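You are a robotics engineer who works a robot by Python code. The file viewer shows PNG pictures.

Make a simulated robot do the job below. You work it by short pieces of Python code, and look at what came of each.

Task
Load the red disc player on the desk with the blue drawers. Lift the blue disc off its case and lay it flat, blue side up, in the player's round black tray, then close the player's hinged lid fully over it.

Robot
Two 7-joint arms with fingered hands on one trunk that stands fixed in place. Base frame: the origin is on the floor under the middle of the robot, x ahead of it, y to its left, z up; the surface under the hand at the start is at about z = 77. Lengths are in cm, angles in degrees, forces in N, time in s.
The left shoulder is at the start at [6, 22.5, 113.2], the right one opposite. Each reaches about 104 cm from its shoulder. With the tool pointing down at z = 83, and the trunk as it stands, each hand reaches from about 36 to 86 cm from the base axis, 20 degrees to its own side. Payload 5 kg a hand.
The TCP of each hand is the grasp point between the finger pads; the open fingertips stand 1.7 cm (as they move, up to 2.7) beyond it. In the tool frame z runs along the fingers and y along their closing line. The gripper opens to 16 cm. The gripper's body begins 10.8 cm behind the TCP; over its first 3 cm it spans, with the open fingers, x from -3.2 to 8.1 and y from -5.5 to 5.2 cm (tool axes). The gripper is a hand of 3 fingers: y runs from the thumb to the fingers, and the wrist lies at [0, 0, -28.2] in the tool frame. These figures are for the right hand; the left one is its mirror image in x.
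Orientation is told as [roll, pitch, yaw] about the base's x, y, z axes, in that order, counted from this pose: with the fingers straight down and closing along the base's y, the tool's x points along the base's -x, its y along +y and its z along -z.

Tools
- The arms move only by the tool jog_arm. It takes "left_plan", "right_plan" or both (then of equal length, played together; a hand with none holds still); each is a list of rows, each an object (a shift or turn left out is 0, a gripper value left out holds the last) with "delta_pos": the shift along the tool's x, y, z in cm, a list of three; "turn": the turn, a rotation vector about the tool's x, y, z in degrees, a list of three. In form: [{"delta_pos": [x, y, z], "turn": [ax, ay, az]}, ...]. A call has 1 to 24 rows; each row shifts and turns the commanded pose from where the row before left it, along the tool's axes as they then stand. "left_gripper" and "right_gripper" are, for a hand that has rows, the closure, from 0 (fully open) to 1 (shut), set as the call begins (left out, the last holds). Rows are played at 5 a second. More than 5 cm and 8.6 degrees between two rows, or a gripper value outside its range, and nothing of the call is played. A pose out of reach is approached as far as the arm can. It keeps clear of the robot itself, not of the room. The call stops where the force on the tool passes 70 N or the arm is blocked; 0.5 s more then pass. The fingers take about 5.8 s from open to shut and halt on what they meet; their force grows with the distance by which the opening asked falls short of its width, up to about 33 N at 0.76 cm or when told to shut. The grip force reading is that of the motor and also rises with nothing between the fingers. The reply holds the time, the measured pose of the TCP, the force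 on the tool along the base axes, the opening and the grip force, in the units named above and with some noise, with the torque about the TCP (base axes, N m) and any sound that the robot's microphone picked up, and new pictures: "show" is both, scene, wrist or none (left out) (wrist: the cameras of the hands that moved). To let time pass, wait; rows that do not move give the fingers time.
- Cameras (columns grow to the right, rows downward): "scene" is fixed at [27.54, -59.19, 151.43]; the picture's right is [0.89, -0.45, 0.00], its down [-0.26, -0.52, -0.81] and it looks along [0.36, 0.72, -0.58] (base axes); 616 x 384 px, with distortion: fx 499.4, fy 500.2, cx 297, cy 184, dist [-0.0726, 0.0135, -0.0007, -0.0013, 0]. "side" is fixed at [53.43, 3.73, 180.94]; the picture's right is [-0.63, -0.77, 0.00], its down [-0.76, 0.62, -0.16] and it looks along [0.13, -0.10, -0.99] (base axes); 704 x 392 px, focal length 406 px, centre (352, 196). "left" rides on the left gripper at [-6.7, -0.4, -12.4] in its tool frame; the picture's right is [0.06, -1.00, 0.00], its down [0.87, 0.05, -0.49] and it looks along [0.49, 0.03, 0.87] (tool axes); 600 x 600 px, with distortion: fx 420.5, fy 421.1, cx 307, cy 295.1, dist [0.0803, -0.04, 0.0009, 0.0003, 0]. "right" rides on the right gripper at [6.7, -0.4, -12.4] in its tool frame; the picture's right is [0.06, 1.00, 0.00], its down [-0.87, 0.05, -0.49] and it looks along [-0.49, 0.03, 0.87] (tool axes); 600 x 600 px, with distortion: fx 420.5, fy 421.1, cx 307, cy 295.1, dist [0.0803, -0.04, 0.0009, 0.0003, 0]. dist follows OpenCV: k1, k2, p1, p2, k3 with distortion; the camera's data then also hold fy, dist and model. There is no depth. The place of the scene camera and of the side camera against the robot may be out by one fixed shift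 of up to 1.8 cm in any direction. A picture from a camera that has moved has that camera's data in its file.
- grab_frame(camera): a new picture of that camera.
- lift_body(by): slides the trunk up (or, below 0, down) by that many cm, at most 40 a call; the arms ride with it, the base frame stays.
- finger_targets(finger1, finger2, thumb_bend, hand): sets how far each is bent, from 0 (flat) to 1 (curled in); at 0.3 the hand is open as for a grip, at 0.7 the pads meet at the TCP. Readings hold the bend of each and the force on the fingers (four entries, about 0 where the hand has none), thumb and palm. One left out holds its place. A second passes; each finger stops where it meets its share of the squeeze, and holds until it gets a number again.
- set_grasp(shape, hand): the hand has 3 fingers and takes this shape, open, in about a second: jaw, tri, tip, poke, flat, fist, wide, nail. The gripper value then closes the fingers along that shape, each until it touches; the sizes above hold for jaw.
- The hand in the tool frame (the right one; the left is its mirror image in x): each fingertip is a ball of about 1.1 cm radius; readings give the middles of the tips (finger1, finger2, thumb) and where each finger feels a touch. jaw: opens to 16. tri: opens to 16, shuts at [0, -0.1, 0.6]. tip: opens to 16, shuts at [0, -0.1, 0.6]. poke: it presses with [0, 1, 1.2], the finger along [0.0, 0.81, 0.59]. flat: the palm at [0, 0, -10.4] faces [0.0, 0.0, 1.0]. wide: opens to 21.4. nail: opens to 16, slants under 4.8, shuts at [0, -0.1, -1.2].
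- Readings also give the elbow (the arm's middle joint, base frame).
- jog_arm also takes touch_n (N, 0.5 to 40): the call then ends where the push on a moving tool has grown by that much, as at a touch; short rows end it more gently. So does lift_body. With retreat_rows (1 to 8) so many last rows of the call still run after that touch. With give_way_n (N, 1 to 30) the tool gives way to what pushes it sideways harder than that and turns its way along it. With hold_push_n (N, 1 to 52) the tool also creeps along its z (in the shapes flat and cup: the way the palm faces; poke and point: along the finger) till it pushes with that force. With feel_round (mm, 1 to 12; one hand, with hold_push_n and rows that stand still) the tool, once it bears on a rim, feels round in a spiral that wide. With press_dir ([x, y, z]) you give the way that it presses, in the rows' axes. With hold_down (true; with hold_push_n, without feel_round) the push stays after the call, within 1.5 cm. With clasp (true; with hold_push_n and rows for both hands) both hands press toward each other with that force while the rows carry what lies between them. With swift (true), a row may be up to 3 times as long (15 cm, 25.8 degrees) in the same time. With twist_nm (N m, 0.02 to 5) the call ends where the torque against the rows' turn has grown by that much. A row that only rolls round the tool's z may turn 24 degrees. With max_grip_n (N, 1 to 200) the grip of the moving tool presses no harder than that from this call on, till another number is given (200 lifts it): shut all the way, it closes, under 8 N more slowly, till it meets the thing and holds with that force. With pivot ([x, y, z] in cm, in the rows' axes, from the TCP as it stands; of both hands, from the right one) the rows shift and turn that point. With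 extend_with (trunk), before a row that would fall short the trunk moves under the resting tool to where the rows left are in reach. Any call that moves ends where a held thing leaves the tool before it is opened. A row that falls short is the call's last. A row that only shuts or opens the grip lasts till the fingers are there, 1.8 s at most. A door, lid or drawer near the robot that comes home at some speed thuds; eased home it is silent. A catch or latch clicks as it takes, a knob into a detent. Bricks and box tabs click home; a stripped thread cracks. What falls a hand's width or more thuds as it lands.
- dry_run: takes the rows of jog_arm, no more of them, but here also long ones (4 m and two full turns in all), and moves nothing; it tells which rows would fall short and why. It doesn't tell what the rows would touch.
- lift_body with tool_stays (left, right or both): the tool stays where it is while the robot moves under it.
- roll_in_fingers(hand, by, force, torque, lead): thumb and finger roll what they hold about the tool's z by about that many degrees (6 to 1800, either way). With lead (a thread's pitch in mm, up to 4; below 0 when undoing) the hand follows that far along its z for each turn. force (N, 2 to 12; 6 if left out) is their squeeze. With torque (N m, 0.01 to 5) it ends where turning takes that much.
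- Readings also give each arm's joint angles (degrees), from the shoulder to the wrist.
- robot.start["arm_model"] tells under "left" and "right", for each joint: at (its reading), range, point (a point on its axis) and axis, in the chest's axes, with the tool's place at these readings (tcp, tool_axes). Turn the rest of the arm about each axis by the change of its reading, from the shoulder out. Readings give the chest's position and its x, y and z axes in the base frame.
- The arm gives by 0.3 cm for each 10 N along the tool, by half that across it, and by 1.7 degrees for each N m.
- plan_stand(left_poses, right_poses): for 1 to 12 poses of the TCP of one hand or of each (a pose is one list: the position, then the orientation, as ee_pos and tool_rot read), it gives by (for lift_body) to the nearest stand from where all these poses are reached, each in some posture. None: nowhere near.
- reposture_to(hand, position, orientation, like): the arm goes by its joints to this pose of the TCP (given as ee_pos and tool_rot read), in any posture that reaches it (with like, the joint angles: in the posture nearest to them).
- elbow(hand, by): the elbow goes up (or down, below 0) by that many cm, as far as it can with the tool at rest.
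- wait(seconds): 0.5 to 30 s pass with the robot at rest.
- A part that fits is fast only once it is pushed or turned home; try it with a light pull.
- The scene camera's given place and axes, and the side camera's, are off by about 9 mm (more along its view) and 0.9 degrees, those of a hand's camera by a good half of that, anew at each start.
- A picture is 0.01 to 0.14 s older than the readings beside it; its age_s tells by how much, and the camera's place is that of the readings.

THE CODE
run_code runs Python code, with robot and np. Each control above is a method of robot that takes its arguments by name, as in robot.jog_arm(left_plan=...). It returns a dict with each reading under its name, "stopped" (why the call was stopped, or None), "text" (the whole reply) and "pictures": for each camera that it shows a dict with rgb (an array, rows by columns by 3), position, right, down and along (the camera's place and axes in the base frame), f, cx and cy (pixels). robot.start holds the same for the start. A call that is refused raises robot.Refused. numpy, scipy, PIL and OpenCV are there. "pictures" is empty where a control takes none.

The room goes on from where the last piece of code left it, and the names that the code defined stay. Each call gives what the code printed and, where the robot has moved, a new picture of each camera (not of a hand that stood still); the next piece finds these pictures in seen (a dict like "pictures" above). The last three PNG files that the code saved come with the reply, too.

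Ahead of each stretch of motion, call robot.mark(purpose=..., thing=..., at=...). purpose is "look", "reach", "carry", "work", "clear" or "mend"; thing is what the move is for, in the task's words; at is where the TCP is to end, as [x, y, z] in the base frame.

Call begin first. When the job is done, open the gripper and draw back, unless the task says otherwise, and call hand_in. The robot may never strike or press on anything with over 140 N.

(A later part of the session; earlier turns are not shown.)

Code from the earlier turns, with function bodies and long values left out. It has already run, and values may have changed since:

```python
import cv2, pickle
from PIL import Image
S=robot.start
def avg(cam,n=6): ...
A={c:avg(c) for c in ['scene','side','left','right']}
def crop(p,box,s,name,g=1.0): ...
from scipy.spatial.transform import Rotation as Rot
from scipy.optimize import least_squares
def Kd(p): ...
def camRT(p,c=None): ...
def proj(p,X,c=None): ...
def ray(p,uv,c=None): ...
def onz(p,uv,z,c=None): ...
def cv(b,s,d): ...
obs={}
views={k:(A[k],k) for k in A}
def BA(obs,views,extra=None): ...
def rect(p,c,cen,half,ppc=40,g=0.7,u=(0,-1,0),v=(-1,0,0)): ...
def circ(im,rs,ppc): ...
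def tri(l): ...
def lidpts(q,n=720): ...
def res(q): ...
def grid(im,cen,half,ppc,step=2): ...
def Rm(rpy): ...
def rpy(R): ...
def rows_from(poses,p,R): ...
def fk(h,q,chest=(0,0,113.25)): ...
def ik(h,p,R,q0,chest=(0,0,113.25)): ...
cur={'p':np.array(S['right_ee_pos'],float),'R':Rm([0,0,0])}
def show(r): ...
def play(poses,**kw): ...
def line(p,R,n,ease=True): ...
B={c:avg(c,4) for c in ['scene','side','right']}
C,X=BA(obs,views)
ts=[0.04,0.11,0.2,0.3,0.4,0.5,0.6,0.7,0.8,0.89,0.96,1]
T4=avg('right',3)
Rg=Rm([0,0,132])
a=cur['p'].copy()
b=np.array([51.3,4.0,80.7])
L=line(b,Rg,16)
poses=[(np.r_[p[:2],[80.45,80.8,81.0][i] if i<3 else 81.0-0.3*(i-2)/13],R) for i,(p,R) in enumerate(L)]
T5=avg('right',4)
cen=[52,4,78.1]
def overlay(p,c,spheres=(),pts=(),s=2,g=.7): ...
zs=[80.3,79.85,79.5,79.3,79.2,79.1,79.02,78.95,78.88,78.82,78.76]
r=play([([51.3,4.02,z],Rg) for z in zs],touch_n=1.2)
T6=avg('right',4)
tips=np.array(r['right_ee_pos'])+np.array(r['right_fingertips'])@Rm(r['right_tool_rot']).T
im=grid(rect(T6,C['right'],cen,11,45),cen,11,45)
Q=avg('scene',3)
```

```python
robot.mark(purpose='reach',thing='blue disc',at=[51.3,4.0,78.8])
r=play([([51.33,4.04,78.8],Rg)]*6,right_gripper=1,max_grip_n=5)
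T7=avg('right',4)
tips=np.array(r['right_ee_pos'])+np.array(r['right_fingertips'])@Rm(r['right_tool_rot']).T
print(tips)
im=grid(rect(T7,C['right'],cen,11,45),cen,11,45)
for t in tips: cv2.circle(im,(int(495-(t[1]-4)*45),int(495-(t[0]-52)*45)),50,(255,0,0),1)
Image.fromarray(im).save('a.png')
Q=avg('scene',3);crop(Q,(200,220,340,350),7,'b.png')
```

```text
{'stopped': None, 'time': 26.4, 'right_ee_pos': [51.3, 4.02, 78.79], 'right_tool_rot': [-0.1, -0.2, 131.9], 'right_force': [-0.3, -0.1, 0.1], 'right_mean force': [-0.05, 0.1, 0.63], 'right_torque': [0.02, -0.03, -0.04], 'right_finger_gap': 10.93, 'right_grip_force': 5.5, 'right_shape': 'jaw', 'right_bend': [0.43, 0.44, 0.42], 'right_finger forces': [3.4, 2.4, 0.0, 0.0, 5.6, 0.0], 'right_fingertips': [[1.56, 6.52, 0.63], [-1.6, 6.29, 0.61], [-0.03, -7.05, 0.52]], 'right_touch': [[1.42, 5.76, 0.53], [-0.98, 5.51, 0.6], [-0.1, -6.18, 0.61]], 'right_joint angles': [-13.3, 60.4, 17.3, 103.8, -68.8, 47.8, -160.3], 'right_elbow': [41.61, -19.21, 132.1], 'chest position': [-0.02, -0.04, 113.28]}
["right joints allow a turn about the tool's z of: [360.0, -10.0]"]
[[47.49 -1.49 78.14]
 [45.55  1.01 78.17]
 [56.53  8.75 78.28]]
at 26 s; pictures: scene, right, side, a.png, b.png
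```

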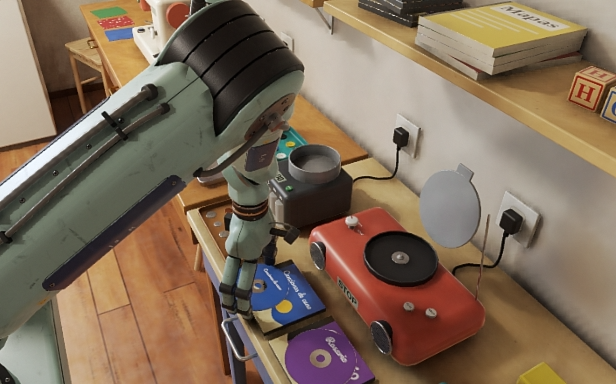

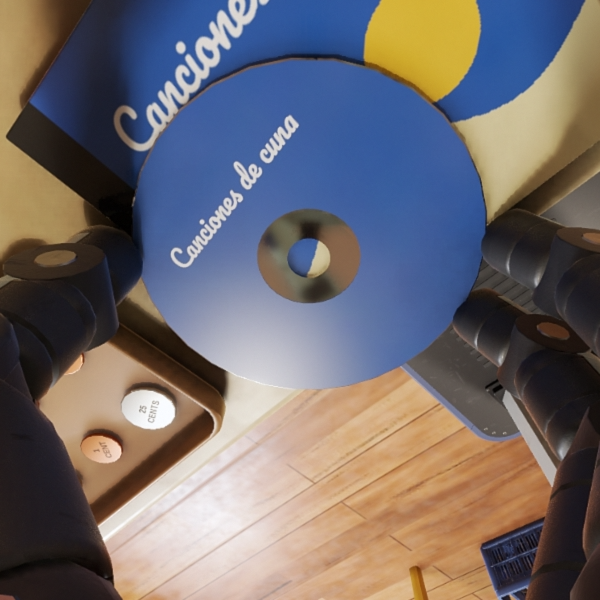

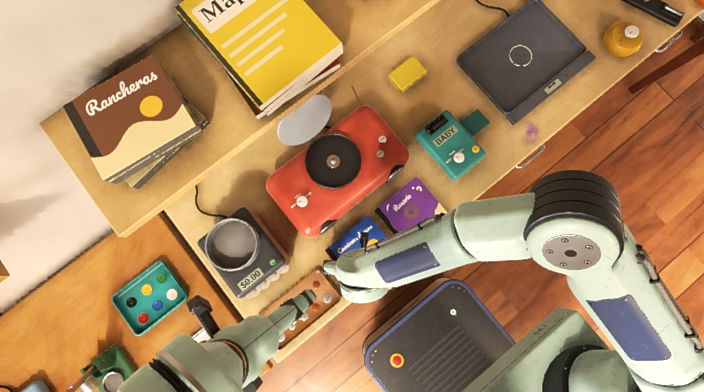

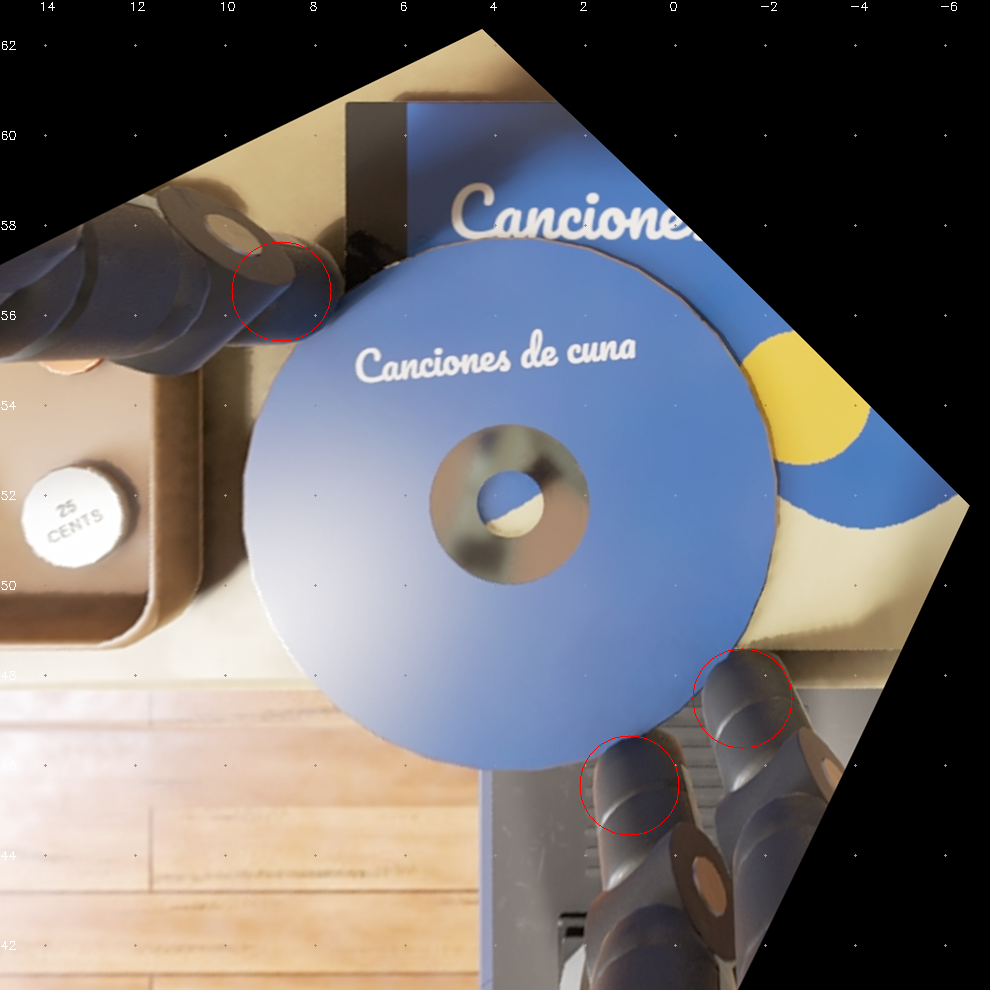

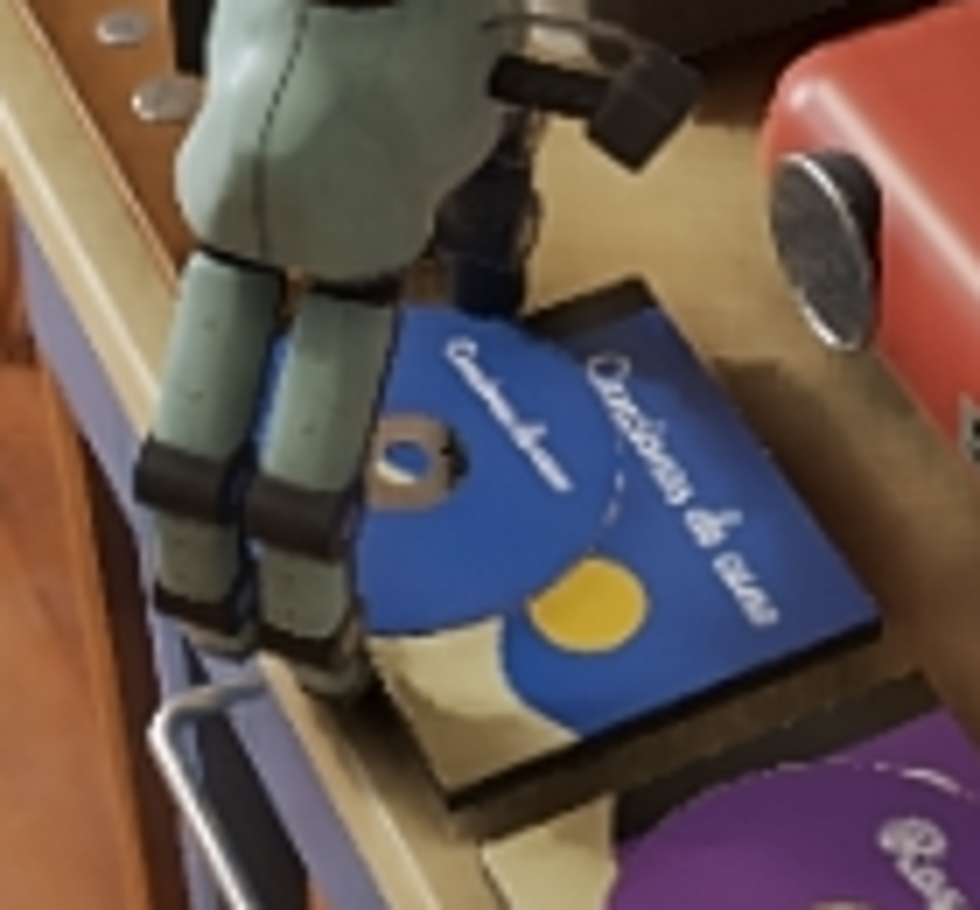

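```python
robot.mark(purpose='carry',thing='blue disc',at=[51.33,4.04,82])
r=play([([51.33,4.04,z],Rg) for z in [79.0,79.4,80.0,80.7,81.4,82]])
T8=avg('right',4)
Image.fromarray(np.hstack([T7['rgb'],T8['rgb']])).save('a.png')
Q=avg('scene',3);crop(Q,(200,210,340,350),7,'b.png')
```

```text
{'stopped': None, 'time': 28.0, 'right_ee_pos': [51.38, 4.01, 82.07], 'right_tool_rot': [-0.1, -0.2, 131.9], 'right_force': [-0.6, 0.1, 0.2], 'right_torque': [-0.01, -0.02, 0.02], 'right_finger_gap': 10.94, 'right_grip_force': 5.0, 'right_shape': 'jaw', 'right_bend': [0.43, 0.44, 0.42], 'right_finger forces': [3.2, 2.4, 0.1, 0.0, 5.4, 0.1], 'right_fingertips': [[1.56, 6.52, 0.63], [-1.6, 6.29, 0.61], [-0.03, -7.05, 0.52]], 'right_touch': [[1.23, 5.69, 0.65], [-1.08, 5.48, 0.69], [-0.01, -6.2, 0.65]], 'right_joint angles': [-13.3, 57.0, 19.0, 104.4, -66.9, 50.9, -163.2], 'right_elbow': [40.63, -20.18, 134.07], 'chest position': [-0.02, -0.04, 113.28]}
["right joints allow a turn about the tool's z of: [360.0, -10.0]"]
at 28 s; pictures: scene, right, side, a.png, b.png
```

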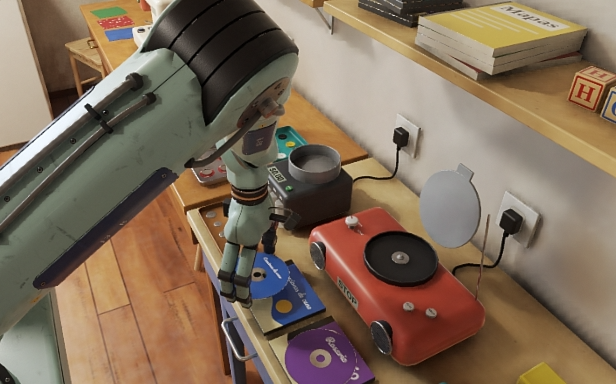

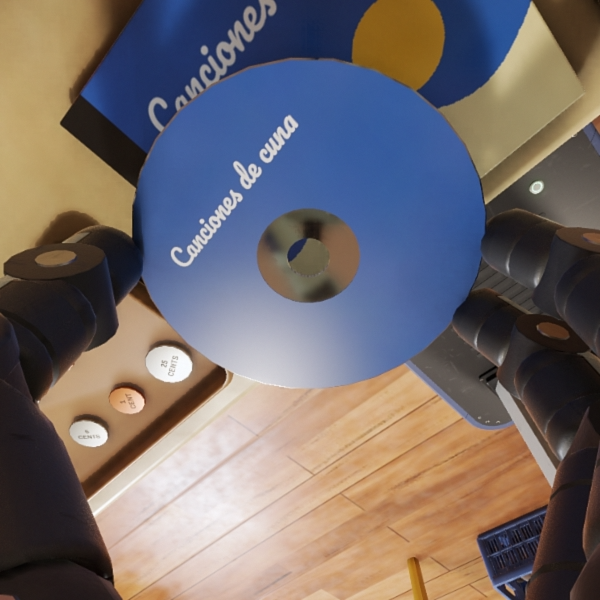

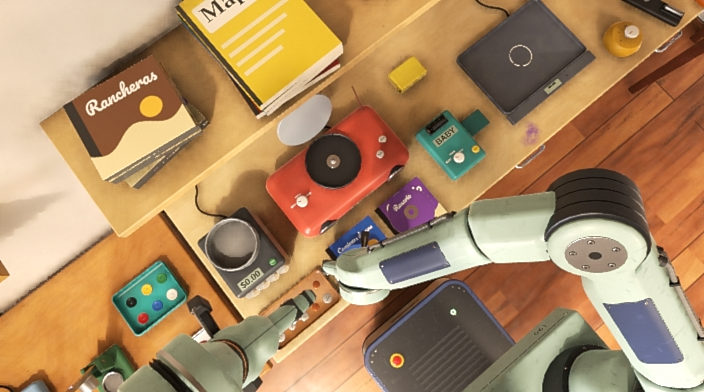

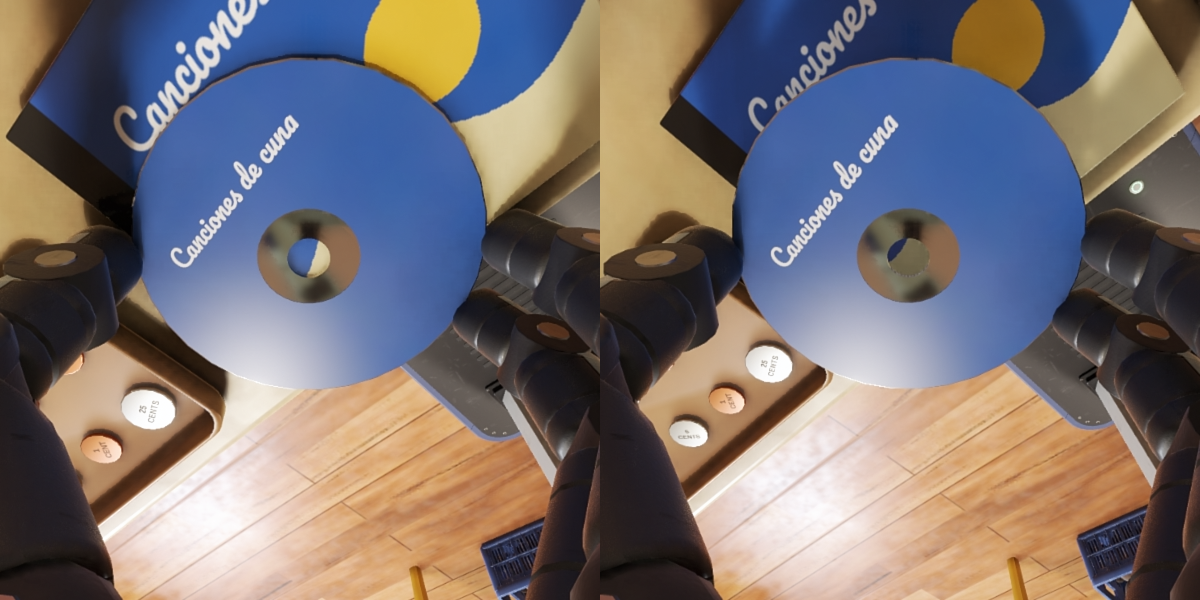

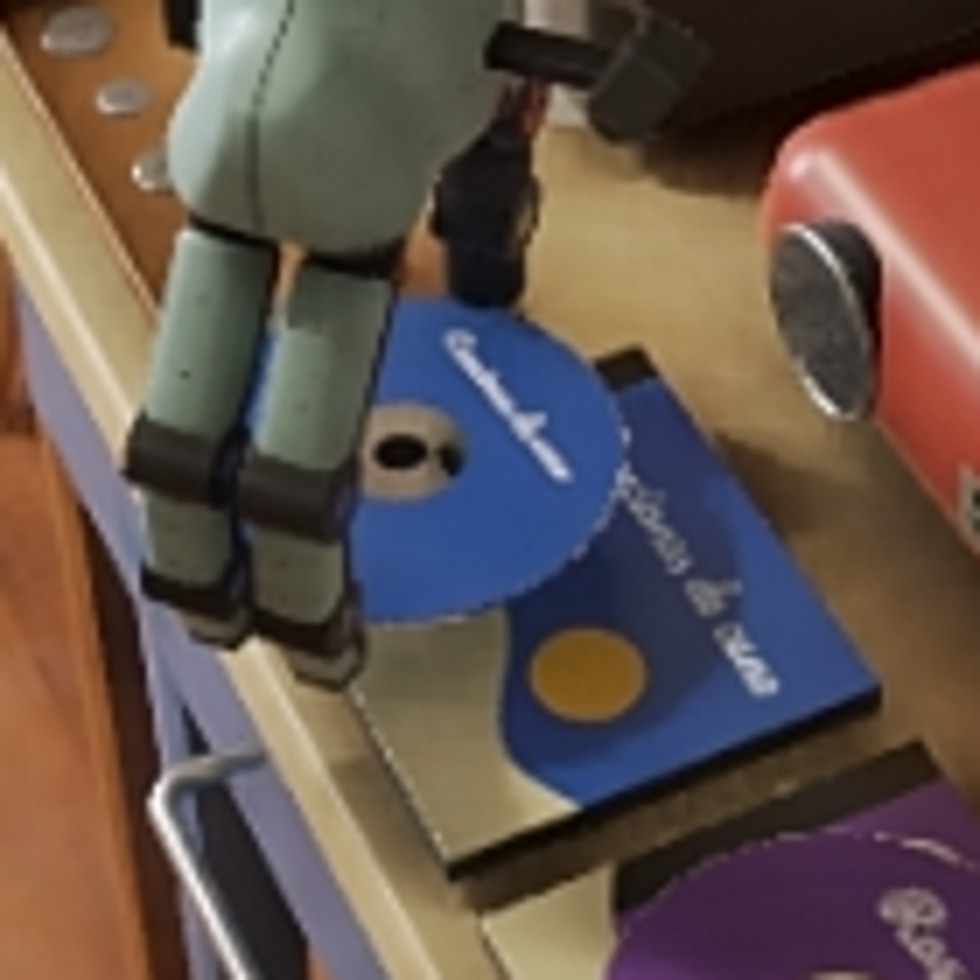

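```python
rim2=list(cv((100,0),3,dict(a=(640,175),b=(240,560),c=(1041,560),d=(640,968))).values())
rim8=[(310,58.5),(134.5,230),(485.5,230),(310,387.5)]
p8=np.array(r['right_ee_pos']);R8=Rm(r['right_tool_rot'])
def campose(T):
    R,t=camRT(T);Rc=np.array([[0.0633,0.998,-0.0014],[-0.8698,0.0545,-0.4903],[-0.4893,0.0323,0.8715]]).T
    return R,t
def extra(C,X):
    e=[(X['bc'][2]-78.22)/0.08]
    e+=list((np.linalg.norm(onz(B['right'],rim2,X['bc'][2],C['right'])-X['bc'],axis=1)-6.0)/0.03)
    z=p8[2]-0.57
    c=onz(T8,[(308,256.7)],z,C['right'])[0]
    e+=list((np.linalg.norm(onz(T8,rim8,z,C['right'])-c,axis=1)-6.0)/0.03)
    e+=list((proj(Q,c,C['scene'])[0]-[200+400/7-.5,210+452/7-.5])/0.7)
    e+=[((c-p8)@R8[:,1]+0.27)/0.08]
    return e
C,X=BA(obs,views,extra);print(np.round(extra(C,X),1))
dT=(onz(T8,[(308,256.7)],p8[2]-0.57,C['right'])[0]-p8)@R8;print('disc in tool',dT)
s=least_squares(res,[85.0,-7.4,93.2,106,7.1,0],diff_step=1e-3,x_scale=[1,1,1,5,1,5]);print('lid',s.x)
print(tri([(A['scene'],C['scene'],(324,10.5)),(A['side'],C['side'],(123,237))]))
for z in (119,119.5,120,120.5): print(onz(A['right'],[(125,586),(400,593)],z,C['right']).ravel())
from scipy.interpolate import CubicSpline
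def RT(yaw,tilt): return Rot.from_euler('y',-tilt,degrees=True).as_matrix()@Rm([0,0,yaw])
Rend=RT(0,12);pend=np.r_[X['hub'][:2],88.9]-Rend@dT
W=np.array([cur['p'],[53,1.5,87.5],[59,-2.5,91],[68,-6,91.3],pend])
cs=CubicSpline([0,.22,.47,.75,1],W)
ts=np.linspace(0,1,25)[1:];ts=0.5*ts+0.5*(3*ts**2-2*ts**3)
carry=[(cs(t),RT(132*(1-min(1,t/0.93)),12*np.clip((t-.3)/.55,0,1))) for t in ts]
q=np.array(r['right_joint angles'])
for p,R in carry:
    q,e=ik('right',p,R,q);_,_,pts,axs=fk('right',q);print(p,q.round(0),pts[5].round(1),axs[5])
print(robot.dry_run(right_plan=rows_from(carry,cur['p'],cur['R']))['text'])
print(max(np.linalg.norm(w['turn']) for w in rows_from(carry,cur['p'],cur['R'])))
```

```text
scene [-0.28  0.11  2.27 -0.24  0.67  0.03]
side [-0.37  0.06  0.24  0.04 -0.24 -0.27]
left [ 0.08  0.22 -0.4  -0.18  0.06  0.22]
right [-0.38  0.42 -0.39  0.08  0.09  0.09]
ab [ 81.5  -21.42  84.84] [0.2  0.17 0.29] [ 80.66 -21.76  85.85]
at [ 81.97 -18.51 101.36] [0.23 0.17 0.24] [ 81.11 -18.9  102.18]
bc [54.57  0.59 78.34] [0.09 0.09 0.07] [54.27  0.53 78.08]
bfl [60.79  7.66 78.2 ] [0.11 0.11 0.09] [60.44  7.56 78.06]
bfr [60.73 -6.45 78.2 ] [0.09 0.1  0.09] [60.46 -6.42 77.98]
bnl [48.36  7.65 78.21] [0.11 0.1  0.09] [47.99  7.66 77.74]
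bnr [48.31 -6.49 78.2 ] [0.08 0.08 0.09] [48.03 -6.58 77.74]
grn [65.44 18.11 87.94] [0.18 0.2  0.24] [64.52 17.52 89.33]
hub [75.74 -7.42 85.26] [0.14 0.17 0.22] [74.89 -7.9  86.28]
knob [72.43  4.4  86.7 ] [0.16 0.19 0.23] [71.54  3.9  87.94]
nxt [ 72.52 -20.21  85.21] [0.13 0.13 0.24] [ 71.76 -20.55  86.14]
pc [ 54.54 -15.43  78.41] [0.08 0.1  0.22] [ 54.01 -15.71  78.93]
pfl [60.73 -8.39 78.2 ] [0.09 0.11 0.09] [60.12 -8.79 78.93]
pfr [ 60.75 -22.47  78.2 ] [0.1  0.09 0.09] [ 60.19 -22.76  78.68]
play [ 69.95 -17.45  85.36] [0.13 0.13 0.25] [ 69.25 -17.79  86.26]
pnl [48.34 -8.37 78.21] [0.08 0.07 0.09] [48.1  -8.38 77.86]
pnr [ 48.36 -22.49  78.2 ] [0.09 0.07 0.09] [ 48.06 -22.63  79.58]
tl [ 88.05  -5.29 101.17] [1.23 0.99 1.09] [ 83.27  -8.91 105.22]
tr [ 88.28  -8.48 100.98] [0.98 0.71 0.86] [ 85.24 -10.44 103.5 ]
trb [87.13 -8.95 99.98] [0.86 0.63 0.81] [ 84.13 -10.93 102.61]
rms 0.6118304276343031 3.2060083529911707
[ 1.4  0.4 -0.3 -0.4  0.7 -1.5 -3.2  1.  -0.   1.4  0.9  0.7]
disc in tool [ 0.48 -0.21  0.57]
lid [ 85.12  -7.42  93.42 106.07   7.1   -0.18]
(array([ 78.32,  28.25, 120.19]), [0.12, 0.12])
[ 80.83 -42.25 119.    80.79 -25.65 119.  ]
[ 79.83 -41.93 119.5   79.8  -25.92 119.5 ]
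[ 78.83 -41.61 120.    78.8  -26.18 120.  ]
[ 77.83 -41.29 120.5   77.8  -26.45 120.5 ]
[51.29  3.86 82.68] [ -14.   56.   19.  105.  -66.   51. -160.] [ 51.3   3.9 110.9] [-0.74  0.46 -0.5 ]
[51.32  3.62 83.47] [ -14.   55.   19.  105.  -65.   52. -157.] [ 51.3   3.6 111.6] [-0.73  0.47 -0.5 ]
[51.44  3.29 84.34] [ -14.   54.   18.  105.  -64.   52. -154.] [ 51.5   3.3 112.5] [-0.72  0.49 -0.5 ]
[51.71  2.87 85.27] [ -14.   53.   18.  105.  -63.   53. -151.] [ 51.7   2.9 113.4] [-0.7   0.51 -0.5 ]
[52.13  2.35 86.21] [ -14.   52.   18.  105.  -61.   53. -147.] [ 52.1   2.4 114.4] [-0.68  0.53 -0.5 ]
[52.73  1.75 87.15] [ -14.   51.   17.  104.  -60.   54. -144.] [ 52.7   1.8 115.3] [-0.66  0.56 -0.5 ]
[53.51  1.06 88.06] [ -14.   50.   17.  103.  -58.   55. -140.] [ 53.5   1.1 116.2] [-0.63  0.59 -0.5 ]
[54.48  0.31 88.9 ] [ -14.   49.   16.  102.  -57.   56. -136.] [ 54.5   0.3 117.1] [-0.6   0.63 -0.5 ]
[55.62 -0.5  89.65] [ -14.   48.   15.  101.  -56.   56. -131.] [ 55.1  -0.5 117.8] [-0.57  0.65 -0.51]
[56.93 -1.33 90.3 ] [ -14.   47.   13.  100.  -55.   56. -126.] [ 55.9  -1.3 118.5] [-0.54  0.66 -0.52]
[58.36 -2.16 90.82] [ -14.   47.   12.   99.  -55.   55. -120.] [ 56.8  -2.2 118.9] [-0.5   0.68 -0.53]
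[59.9  -2.96 91.2 ] [ -14.   46.   10.   98.  -54.   55. -115.] [ 57.8  -3.  119.3] [-0.47  0.7  -0.54]
[61.5  -3.71 91.44] [ -15.   47.    9.   96.  -53.   54. -109.] [ 58.8  -3.7 119.5] [-0.44  0.72 -0.54]
[63.15 -4.4  91.56] [ -15.   47.    7.   94.  -52.   54. -104.] [ 59.9  -4.4 119.5] [-0.4   0.73 -0.55]
[64.81 -5.01 91.56] [-15.  48.   6.  92. -51.  53. -98.] [ 61.   -5.  119.5] [-0.37  0.74 -0.56]
[66.45 -5.55 91.46] [-15.  48.   4.  90. -50.  52. -93.] [ 62.1  -5.6 119.3] [-0.34  0.76 -0.56]
[68.05 -6.01 91.29] [-15.  49.   3.  88. -49.  52. -88.] [ 63.2  -6.  119.1] [-0.31  0.77 -0.56]
[69.57 -6.39 91.07] [-15.  51.   1.  86. -48.  51. -83.] [ 64.3  -6.4 118.7] [-0.28  0.78 -0.56]
[70.99 -6.68 90.81] [-15.  52.   0.  84. -47.  50. -78.] [ 65.3  -6.7 118.4] [-0.26  0.78 -0.56]
[72.3  -6.9  90.54] [-15.  53.  -1.  81. -46.  51. -74.] [ 66.5  -6.9 118.1] [-0.22  0.8  -0.56]
[73.47 -7.05 90.26] [-15.  55.  -1.  78. -45.  52. -71.] [ 67.6  -7.1 117.8] [-0.19  0.81 -0.55]
[74.5  -7.14 90.  ] [-15.  56.  -1.  75. -44.  53. -71.] [ 68.7  -7.1 117.6] [-0.17  0.82 -0.55]
[75.38 -7.19 89.76] [-15.  57.  -1.  73. -44.  54. -72.] [ 69.5  -7.2 117.3] [-0.15  0.83 -0.54]
[76.09 -7.21 89.56] [-14.  58.  -1.  71. -44.  55. -73.] [ 70.2  -7.2 117.1] [-0.14  0.83 -0.54]
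every row is in reach
right fingertips at the last pose, as now bent (base frame): [[74.8, -0.7, 88.7], [77.7, -0.9, 89.3], [76.3, -14.3, 89.1]]
7.468796304490161
at 28 s; pictures: scene, side
```

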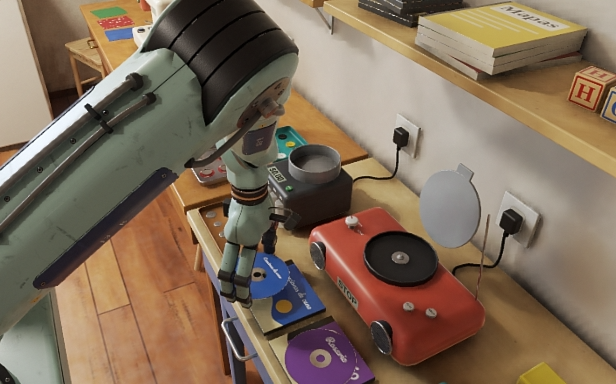

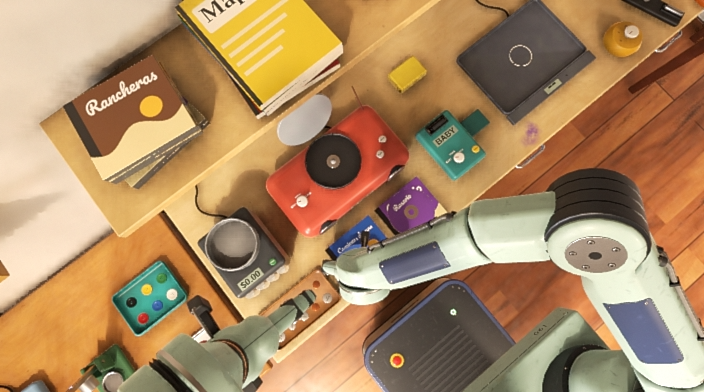

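```python
robot.mark(purpose='carry',thing='blue disc',at=[76.1,-7.2,88.0])
r=play(carry)
H={c:avg(c,4) for c in ['scene','side','right']}
crop(H['scene'],(330,130,510,310),6,'a.png',.7)
crop(H['side'],(230,70,430,230),6,'b.png',.8)
crop(H['right'],(0,0,600,600),2,'c.png',.7)
```

```text
{'stopped': None, 'time': 33.3, 'right_ee_pos': [76.11, -7.26, 89.43], 'right_tool_rot': [0.1, -12.2, -0.1], 'right_force': [0.2, 0.0, -0.7], 'right_torque': [0.01, 0.0, 0.0], 'right_finger_gap': 10.94, 'right_grip_force': 4.4, 'right_shape': 'jaw', 'right_bend': [0.43, 0.44, 0.42], 'right_finger forces': [3.2, 2.3, 0.0, 0.0, 5.1, 0.1], 'right_fingertips': [[1.56, 6.52, 0.63], [-1.6, 6.29, 0.61], [-0.03, -7.05, 0.52]], 'right_touch': [[1.26, 5.73, 0.63], [-1.04, 5.49, 0.63], [0.07, -6.1, 0.73]], 'right_joint angles': [-14.1, 58.5, -0.9, 70.8, -44.2, 54.8, -73.2], 'right_elbow': [41.17, -20.59, 133.01], 'chest position': [-0.02, -0.04, 113.28]}
["right joints allow a turn about the tool's z of: [310.0, -100.0]"]
at 33 s; pictures: scene, right, side, a.png, b.png, c.png
```

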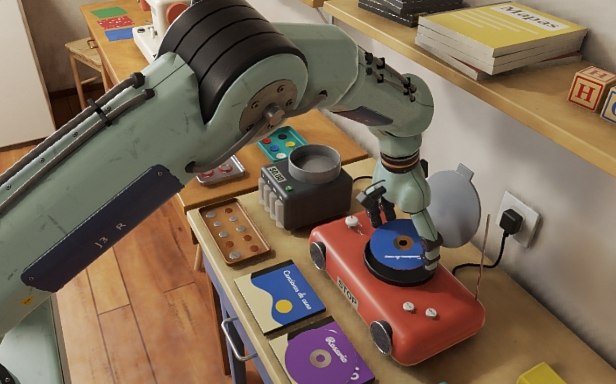

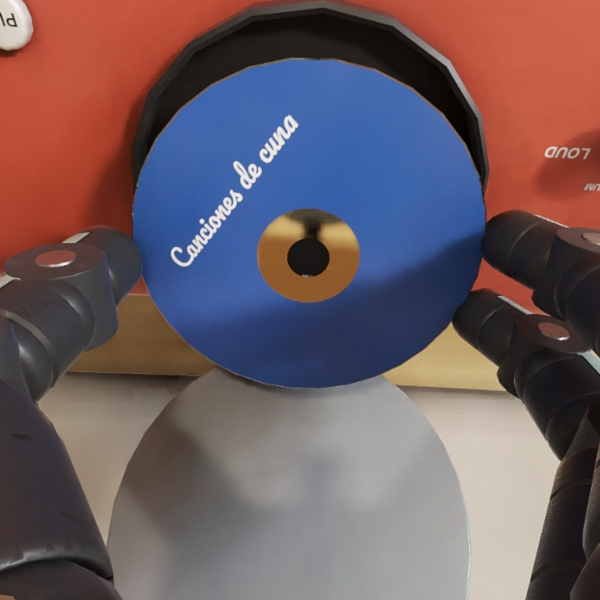

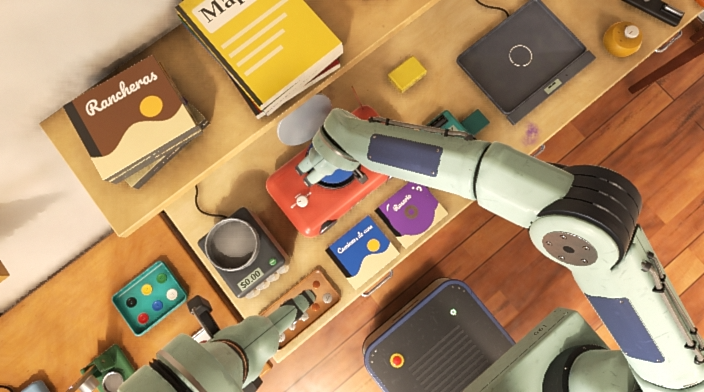

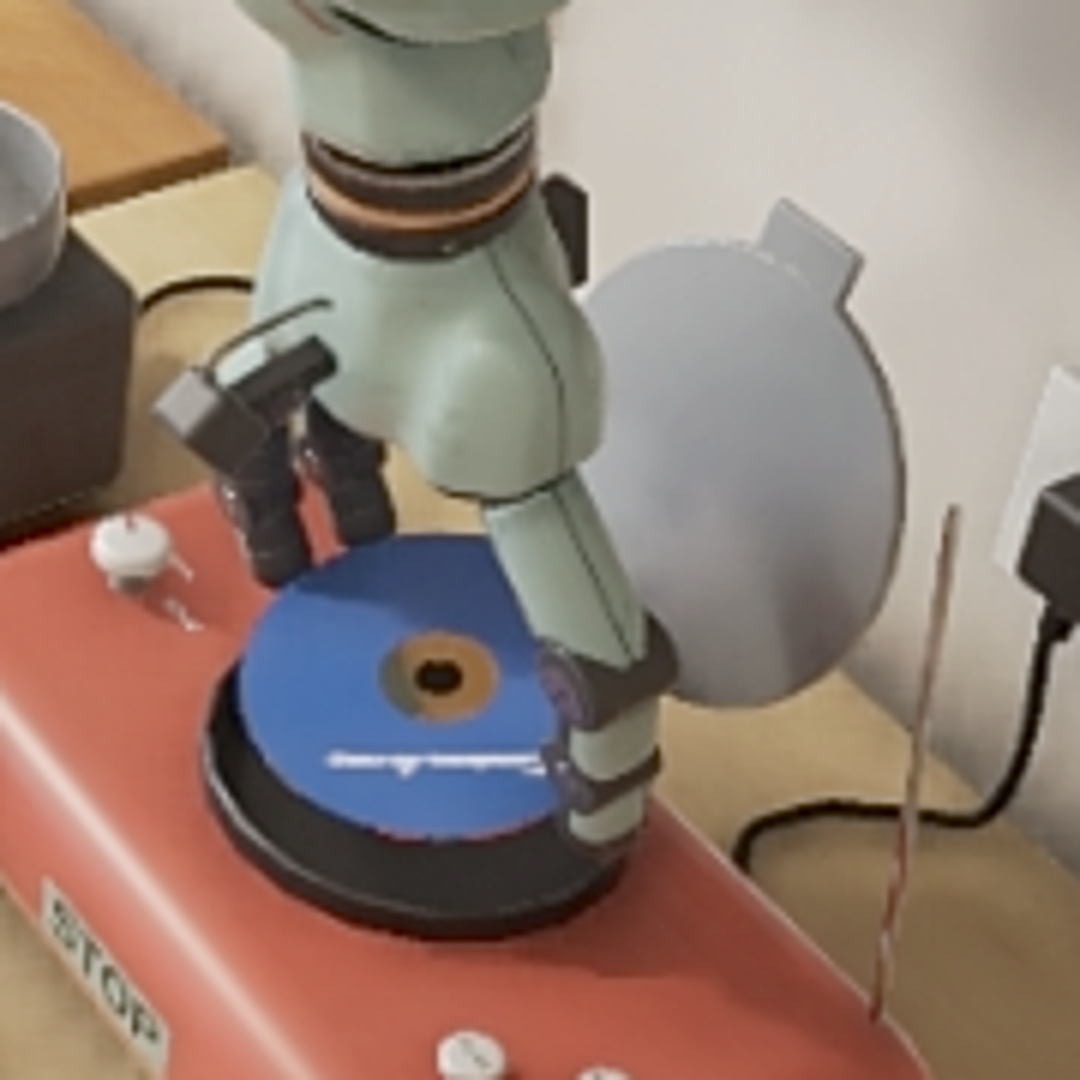

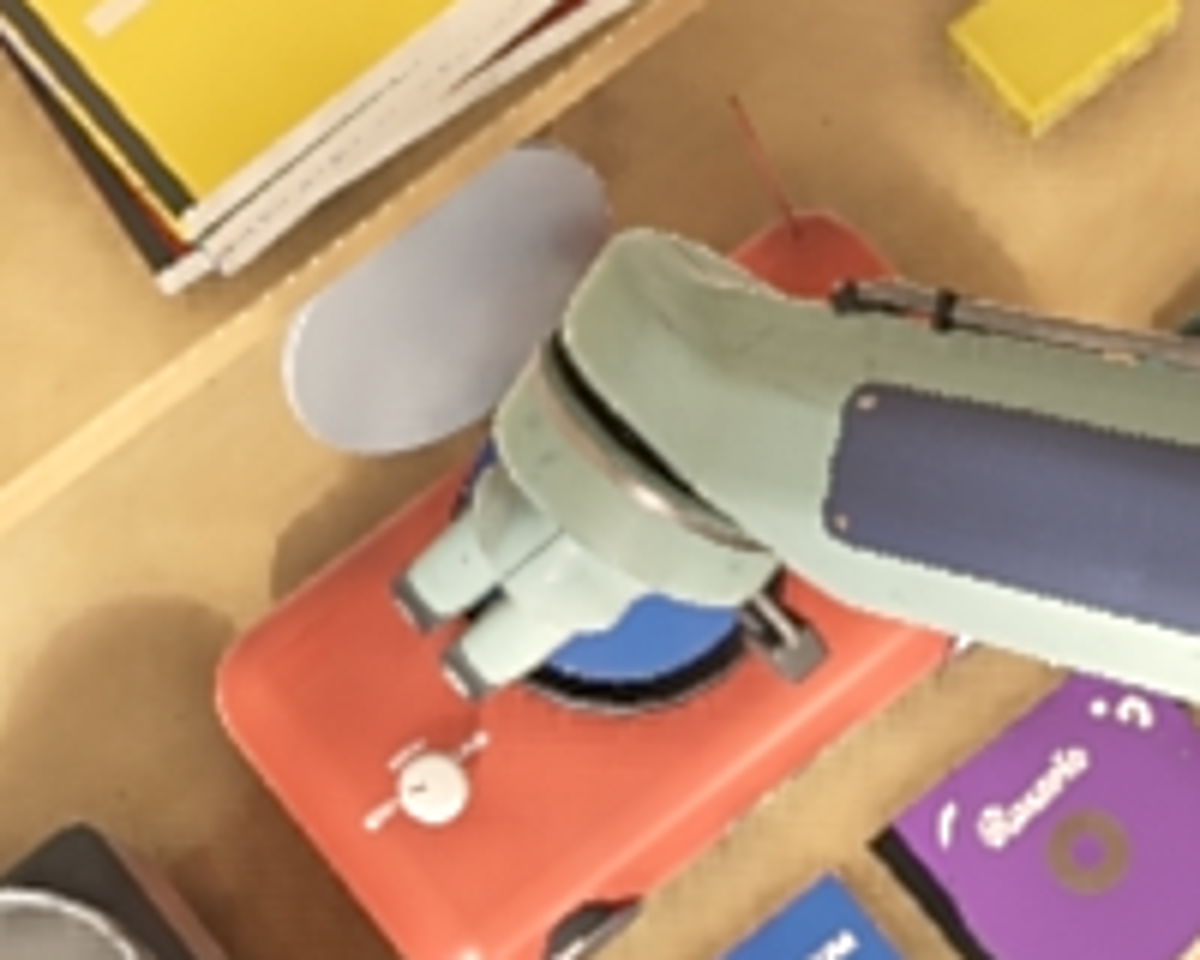

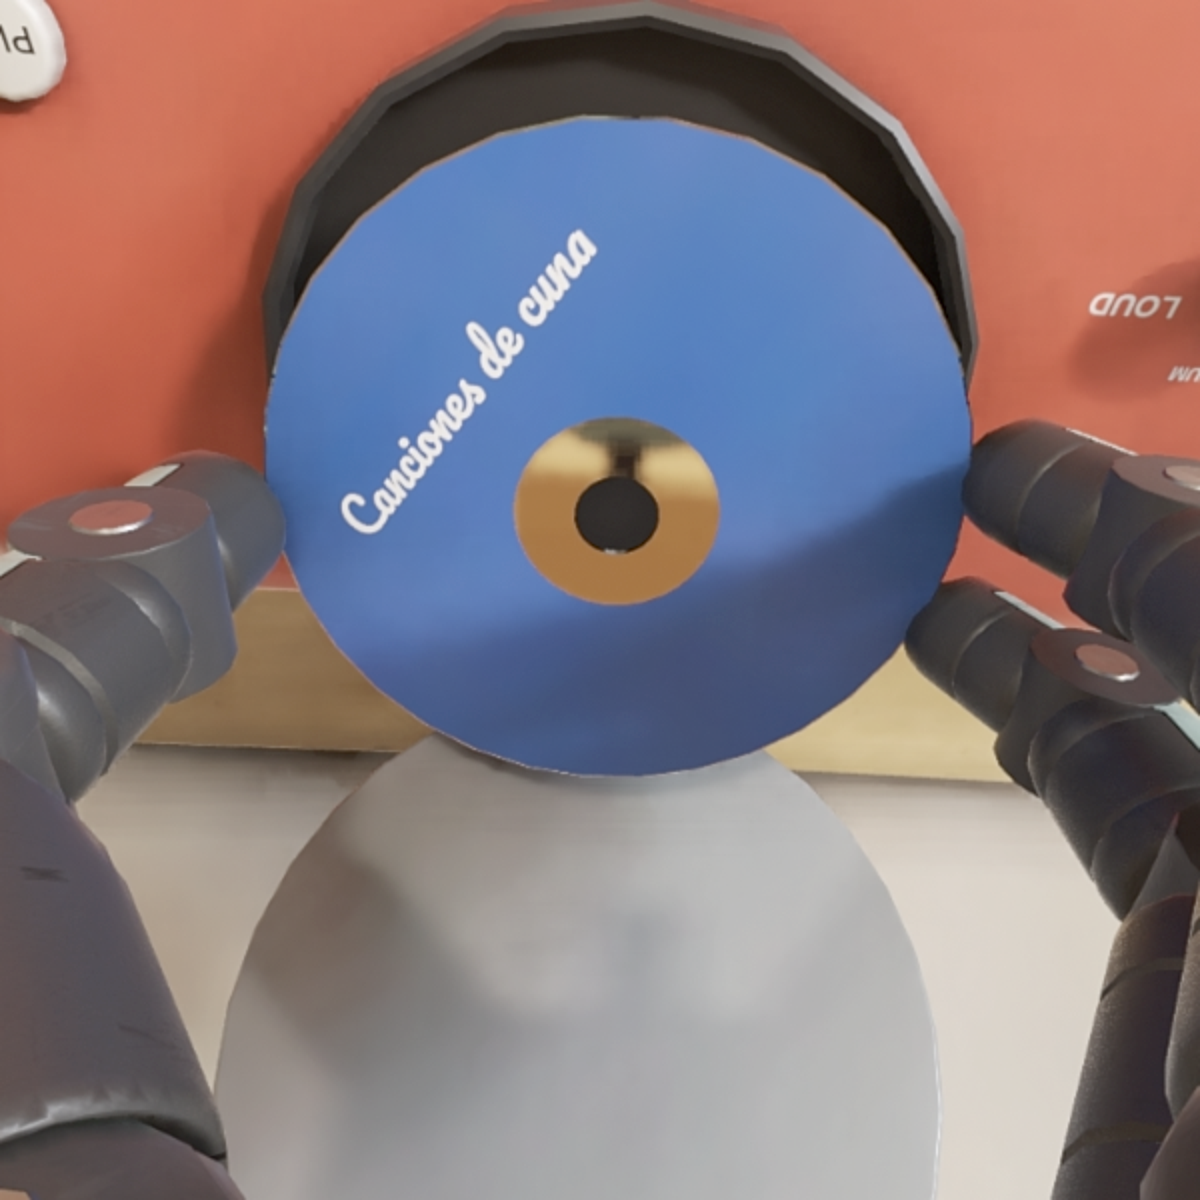

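```python
h2=lambda l:[(x/2-.5,y/2-.5) for x,y in l]
vin=h2([(316,205),(388,106),(507,42),(648,27),(782,58),(889,137),(949,246),(617,550)])
ang=np.radians([-67.5,-45,-22.5,0,22.5,45,67.5,180])
def f(q):
    Pn=np.c_[q[0]-q[3]*np.cos(ang),q[1]+q[3]*np.sin(ang),np.full(8,q[2])]
    return np.r_[(proj(H['right'],Pn,C['right'])-vin).ravel(),(q[2]-zz)*100]
for zz in (85.3,85.6,85.9,86.2):
    s=least_squares(f,[75.7,-7.4,zz,6.5]);print(s.x,np.abs(s.fun).max().round(1))
ph=np.array(r['right_ee_pos']);Rh=Rm(r['right_tool_rot']);dc=ph+Rh@dT
print('disc',dc,proj(H['right'],dc,C['right']),proj(H['scene'],dc,C['scene']),(330+438/6-.5,130+676/6-.5))
print(tri([(H['right'],C['right'],(308,256.5)),(H['scene'],C['scene'],(330+438/6-.5,130+676/6-.5))]))
cen=np.array([75.74,-7.42,85.85])
ims=[circ(rect(p,C[k],cen,8,35,0.55),[6.5,6.8],35) for p,k in [(A['scene'],'scene'),(A['side'],'side'),(A['right'],'right'),(H['right'],'right')]]
Image.fromarray(np.vstack([np.hstack(ims[:2]),np.hstack(ims[2:])])).save('a.png')
print('wrist',onz(H['side'],[(230+x/6,70+y/6) for x,y in [(615,235),(565,305),(495,410)]],119,C['side']))
lidH=h2([(400,755),(355,793),(295,853),(258,920),(226,1010),(215,1090),(800,778),(850,842),(895,905),(922,985),(937,1080),(940,1180)])
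def res2(q):
    m=proj(H['right'],lidpts(q,8000),C['right'])
    return np.r_[res(q),[0.5*np.min(np.linalg.norm(m-p,axis=1)) for p in lidH]]
s=least_squares(res2,[85.1,-7.4,93.4,106,7.1,0.1],diff_step=1e-4,x_scale=[1,1,1,5,1,5]);print('lid',s.x,s.fun.round(1))
```

```text
[74.76 -7.65 85.3   5.63] 14.1
[74.61 -7.66 85.6   5.52] 14.1
[74.46 -7.67 85.9   5.42] 14.1
[74.31 -7.68 86.2   5.31] 14.1
disc [75.77 -7.47 88.77] [[314.85 250.86]] [[402.8  243.11]] (402.5, 242.16666666666669)
(array([75.48, -7.72, 89.39]), [0.07, 0.07])
wrist [[ 74.59  -8.65 119.  ]
 [ 73.9   -6.4  119.  ]
 [ 72.8   -3.18 119.  ]]
lid [ 84.93  -7.64  93.68 106.35   7.05  -1.03] [0.3 0.5 0.7 1.1 0.8 0.6 0.5 0.7 1.1 1.  0.9 0.4 0.5 0.5 0.5 0.2 1.6 1.3 0.9 0.2 0.4 0.8 0.7 0.5 0.3 0.2 0.8 0.2 1.4 1.7 0.7 0.2 0.7 0.2 0.2 0.6 0.1
 0.6 0.6 0.2 0.3 0.6 1.  0.6 0.6 0.  0.1 1.5 0.  0.8 1.2 0.3]
at 33 s; pictures: a.png
```

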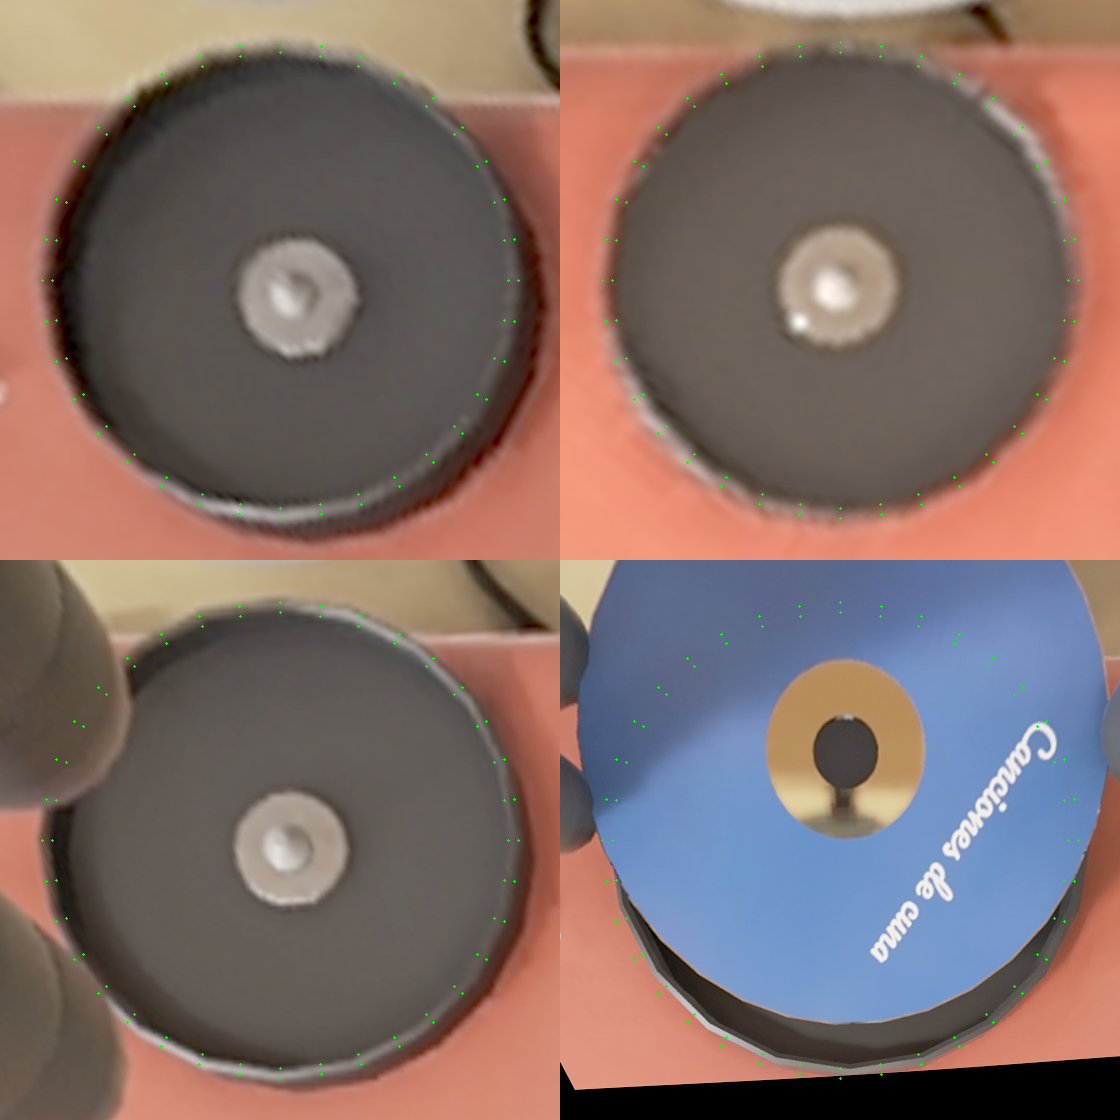

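```python
for T,p_,R_ in [(T8,p8,R8),(H['right'],ph,Rh),(A['right'],np.array(S['right_ee_pos']),Rm(S['right_tool_rot'])),(B['right'],np.array([54.43,0.82,83.87]),Rm([.1,-.2,129.9]))]:
    Rc,t=camRT(T);print((t-p_)@R_,np.round(R_.T@Rc,4).ravel().tolist())
vin=vin[:7];ang=ang[:7]
def f(q):
    Pn=np.c_[q[0]-q[3]*np.cos(ang+q[4]),q[1]+q[3]*np.sin(ang+q[4]),np.full(7,q[2])]
    return np.r_[(proj(H['right'],Pn,C['right'])-vin).ravel(),(q[2]-zz)*100]
for zz in (85.3,85.6,85.9,86.2):
    s=least_squares(f,[75.7,-7.4,zz,6.5,0]);print(s.x,np.abs(s.fun).max().round(1))
dr=h2([(600,116),(680,119),(500,133),(400,187),(312,280),(268,400),(266,470),(330,650),(440,735),(560,772),(620,776),(750,754),(850,695),(972,420),(940,305),(870,207),(760,141)])
def fitdisc(T,uv,cuv,n,c0):
    t,D=ray(T,uv,C['right'])
    def g(c):
        Pn=t+D*(((c-t)@n)/(D@n))[:,None]
        return np.r_[np.linalg.norm(Pn-c,axis=1)-6.0,(proj(T,c,C['right'])[0]-cuv)/15]
    s=least_squares(g,c0);return s.x,np.abs(s.fun).max()
dcam,e=fitdisc(H['right'],dr,(308,256.5),Rh[:,2],dc);print('disc',dcam,e)
```

```text
[  6.71  -0.3  -12.43] [0.0638, -0.8696, -0.4896, 0.998, 0.0551, 0.0321, -0.001, -0.4906, 0.8714]
[  6.55  -0.52 -12.53] [0.0641, -0.8685, -0.4914, 0.9979, 0.0558, 0.0316, -0.0001, -0.4925, 0.8703]
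[  6.86  -0.43 -12.51] [0.0633, -0.869, -0.4908, 0.998, 0.0545, 0.0323, -0.0013, -0.4919, 0.8707]
[  6.62  -0.29 -12.6 ] [0.0623, -0.8688, -0.4913, 0.9981, 0.0541, 0.0309, -0.0003, -0.4922, 0.8705]
[74.89 -7.64 85.3   5.76 -0.01] 12.0
[74.74 -7.65 85.6   5.65 -0.01] 12.0
[74.59 -7.66 85.9   5.54 -0.01] 12.0
[74.44 -7.67 86.2   5.43 -0.01] 12.0
disc [75.91 -7.69 88.97] 0.12371537074986705
at 33 s; pictures: none, as the robot has not moved
```

```python
vout=h2([(262,300),(295,190),(377,88),(503,20),(650,8),(790,38),(903,122),(965,235),(978,350)])
for zz in (85.3,85.6,85.9,86.2):
  for v in (vin,vout):
    Pn=onz(H['right'],v,zz,C['right'])[:,:2]
    s=least_squares(lambda q:np.linalg.norm(Pn-q[:2],axis=1)-q[2],[75.7,-7.4,6.5])
    print(zz,s.x,np.abs(s.fun).max().round(2),np.degrees(np.arctan2(Pn[:,1]-s.x[1],s.x[0]-Pn[:,0])).round(0))
ang=np.radians(18*np.arange(-3,4))
for zz in (85.3,85.6,85.9,86.2):
    s=least_squares(f,[75.7,-7.4,zz,6.5,0]);print(s.x,np.abs(s.fun).max().round(1))
```

```text
85.3 [76.16 -7.62  6.78] 0.04 [-56. -37. -19.  -0.  18.  36.  56.]
85.3 [76.29 -7.67  7.17] 0.06 [-72. -55. -36. -18.   0.  18.  36.  55.  73.]
85.6 [75.99 -7.63  6.65] 0.04 [-56. -37. -19.  -0.  18.  36.  56.]
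85.6 [76.12 -7.67  7.03] 0.06 [-72. -55. -36. -18.   0.  18.  36.  55.  73.]
85.9 [75.81 -7.64  6.52] 0.04 [-56. -37. -19.  -0.  18.  36.  56.]
85.9 [75.94 -7.68  6.9 ] 0.06 [-72. -55. -36. -18.   0.  18.  36.  55.  73.]
86.2 [75.64 -7.65  6.39] 0.04 [-56. -37. -19.  -0.  18.  36.  56.]
86.2 [75.76 -7.69  6.76] 0.06 [-72. -55. -36. -18.   0.  18.  36.  55.  73.]
[76.34 -7.62 85.3   6.93 -0.01] 2.8
[76.16 -7.63 85.6   6.8  -0.01] 2.8
[75.99 -7.64 85.9   6.66 -0.01] 2.8
[75.81 -7.65 86.2   6.53 -0.01] 2.8
at 33 s; pictures: none, as the robot has not moved
```

```python
d0=cur['p']+cur['R']@dT
zs=[88.65,88.3,87.95,87.7,87.55,87.45,87.36,87.28,87.2,87.12,87.04,86.96,86.88,86.8,86.72]
poses=[]
for i,z in enumerate(zs):
    t=min(1,(i+1)/5);R=RT(0,12-4*t)
    poses.append((np.array([d0[0]-0.1*t,d0[1]+0.03*t,z])-R@dT,R))
robot.mark(purpose='carry',thing='blue disc',at=[76.05,-7.2,87.8])
r=play(poses,touch_n=1.0)
H2={c:avg(c,4) for c in ['scene','right']}
crop(H2['scene'],(330,130,510,310),6,'a.png',.7)
crop(H2['right'],(0,0,600,600),2,'c.png',.7)
```

```text
{'stopped': None, 'time': 36.5, 'right_ee_pos': [76.23, -7.05, 87.35], 'right_tool_rot': [0.2, -8.2, 0.1], 'right_force': [-0.5, -0.8, 1.0], 'right_torque': [0.0, -0.03, 0.02], 'right_finger_gap': 10.94, 'right_grip_force': 5.1, 'right_shape': 'jaw', 'right_bend': [0.43, 0.44, 0.42], 'right_finger forces': [3.6, 2.3, 0.0, 0.0, 5.4, 0.0], 'right_fingertips': [[1.56, 6.52, 0.63], [-1.6, 6.29, 0.61], [-0.03, -7.05, 0.52]], 'right_touch': [[1.37, 5.73, 0.75], [-1.17, 5.48, 0.63], [-0.08, -6.21, 0.71]], 'right_joint angles': [-12.8, 62.6, 0.0, 64.9, -43.5, 60.6, -78.1], 'right_elbow': [42.33, -20.06, 129.84], 'chest position': [-0.02, -0.04, 113.28]}
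["right joints allow a turn about the tool's z of: [310.0, -100.0]"]
at 37 s; pictures: scene, right, side, a.png, c.png
```

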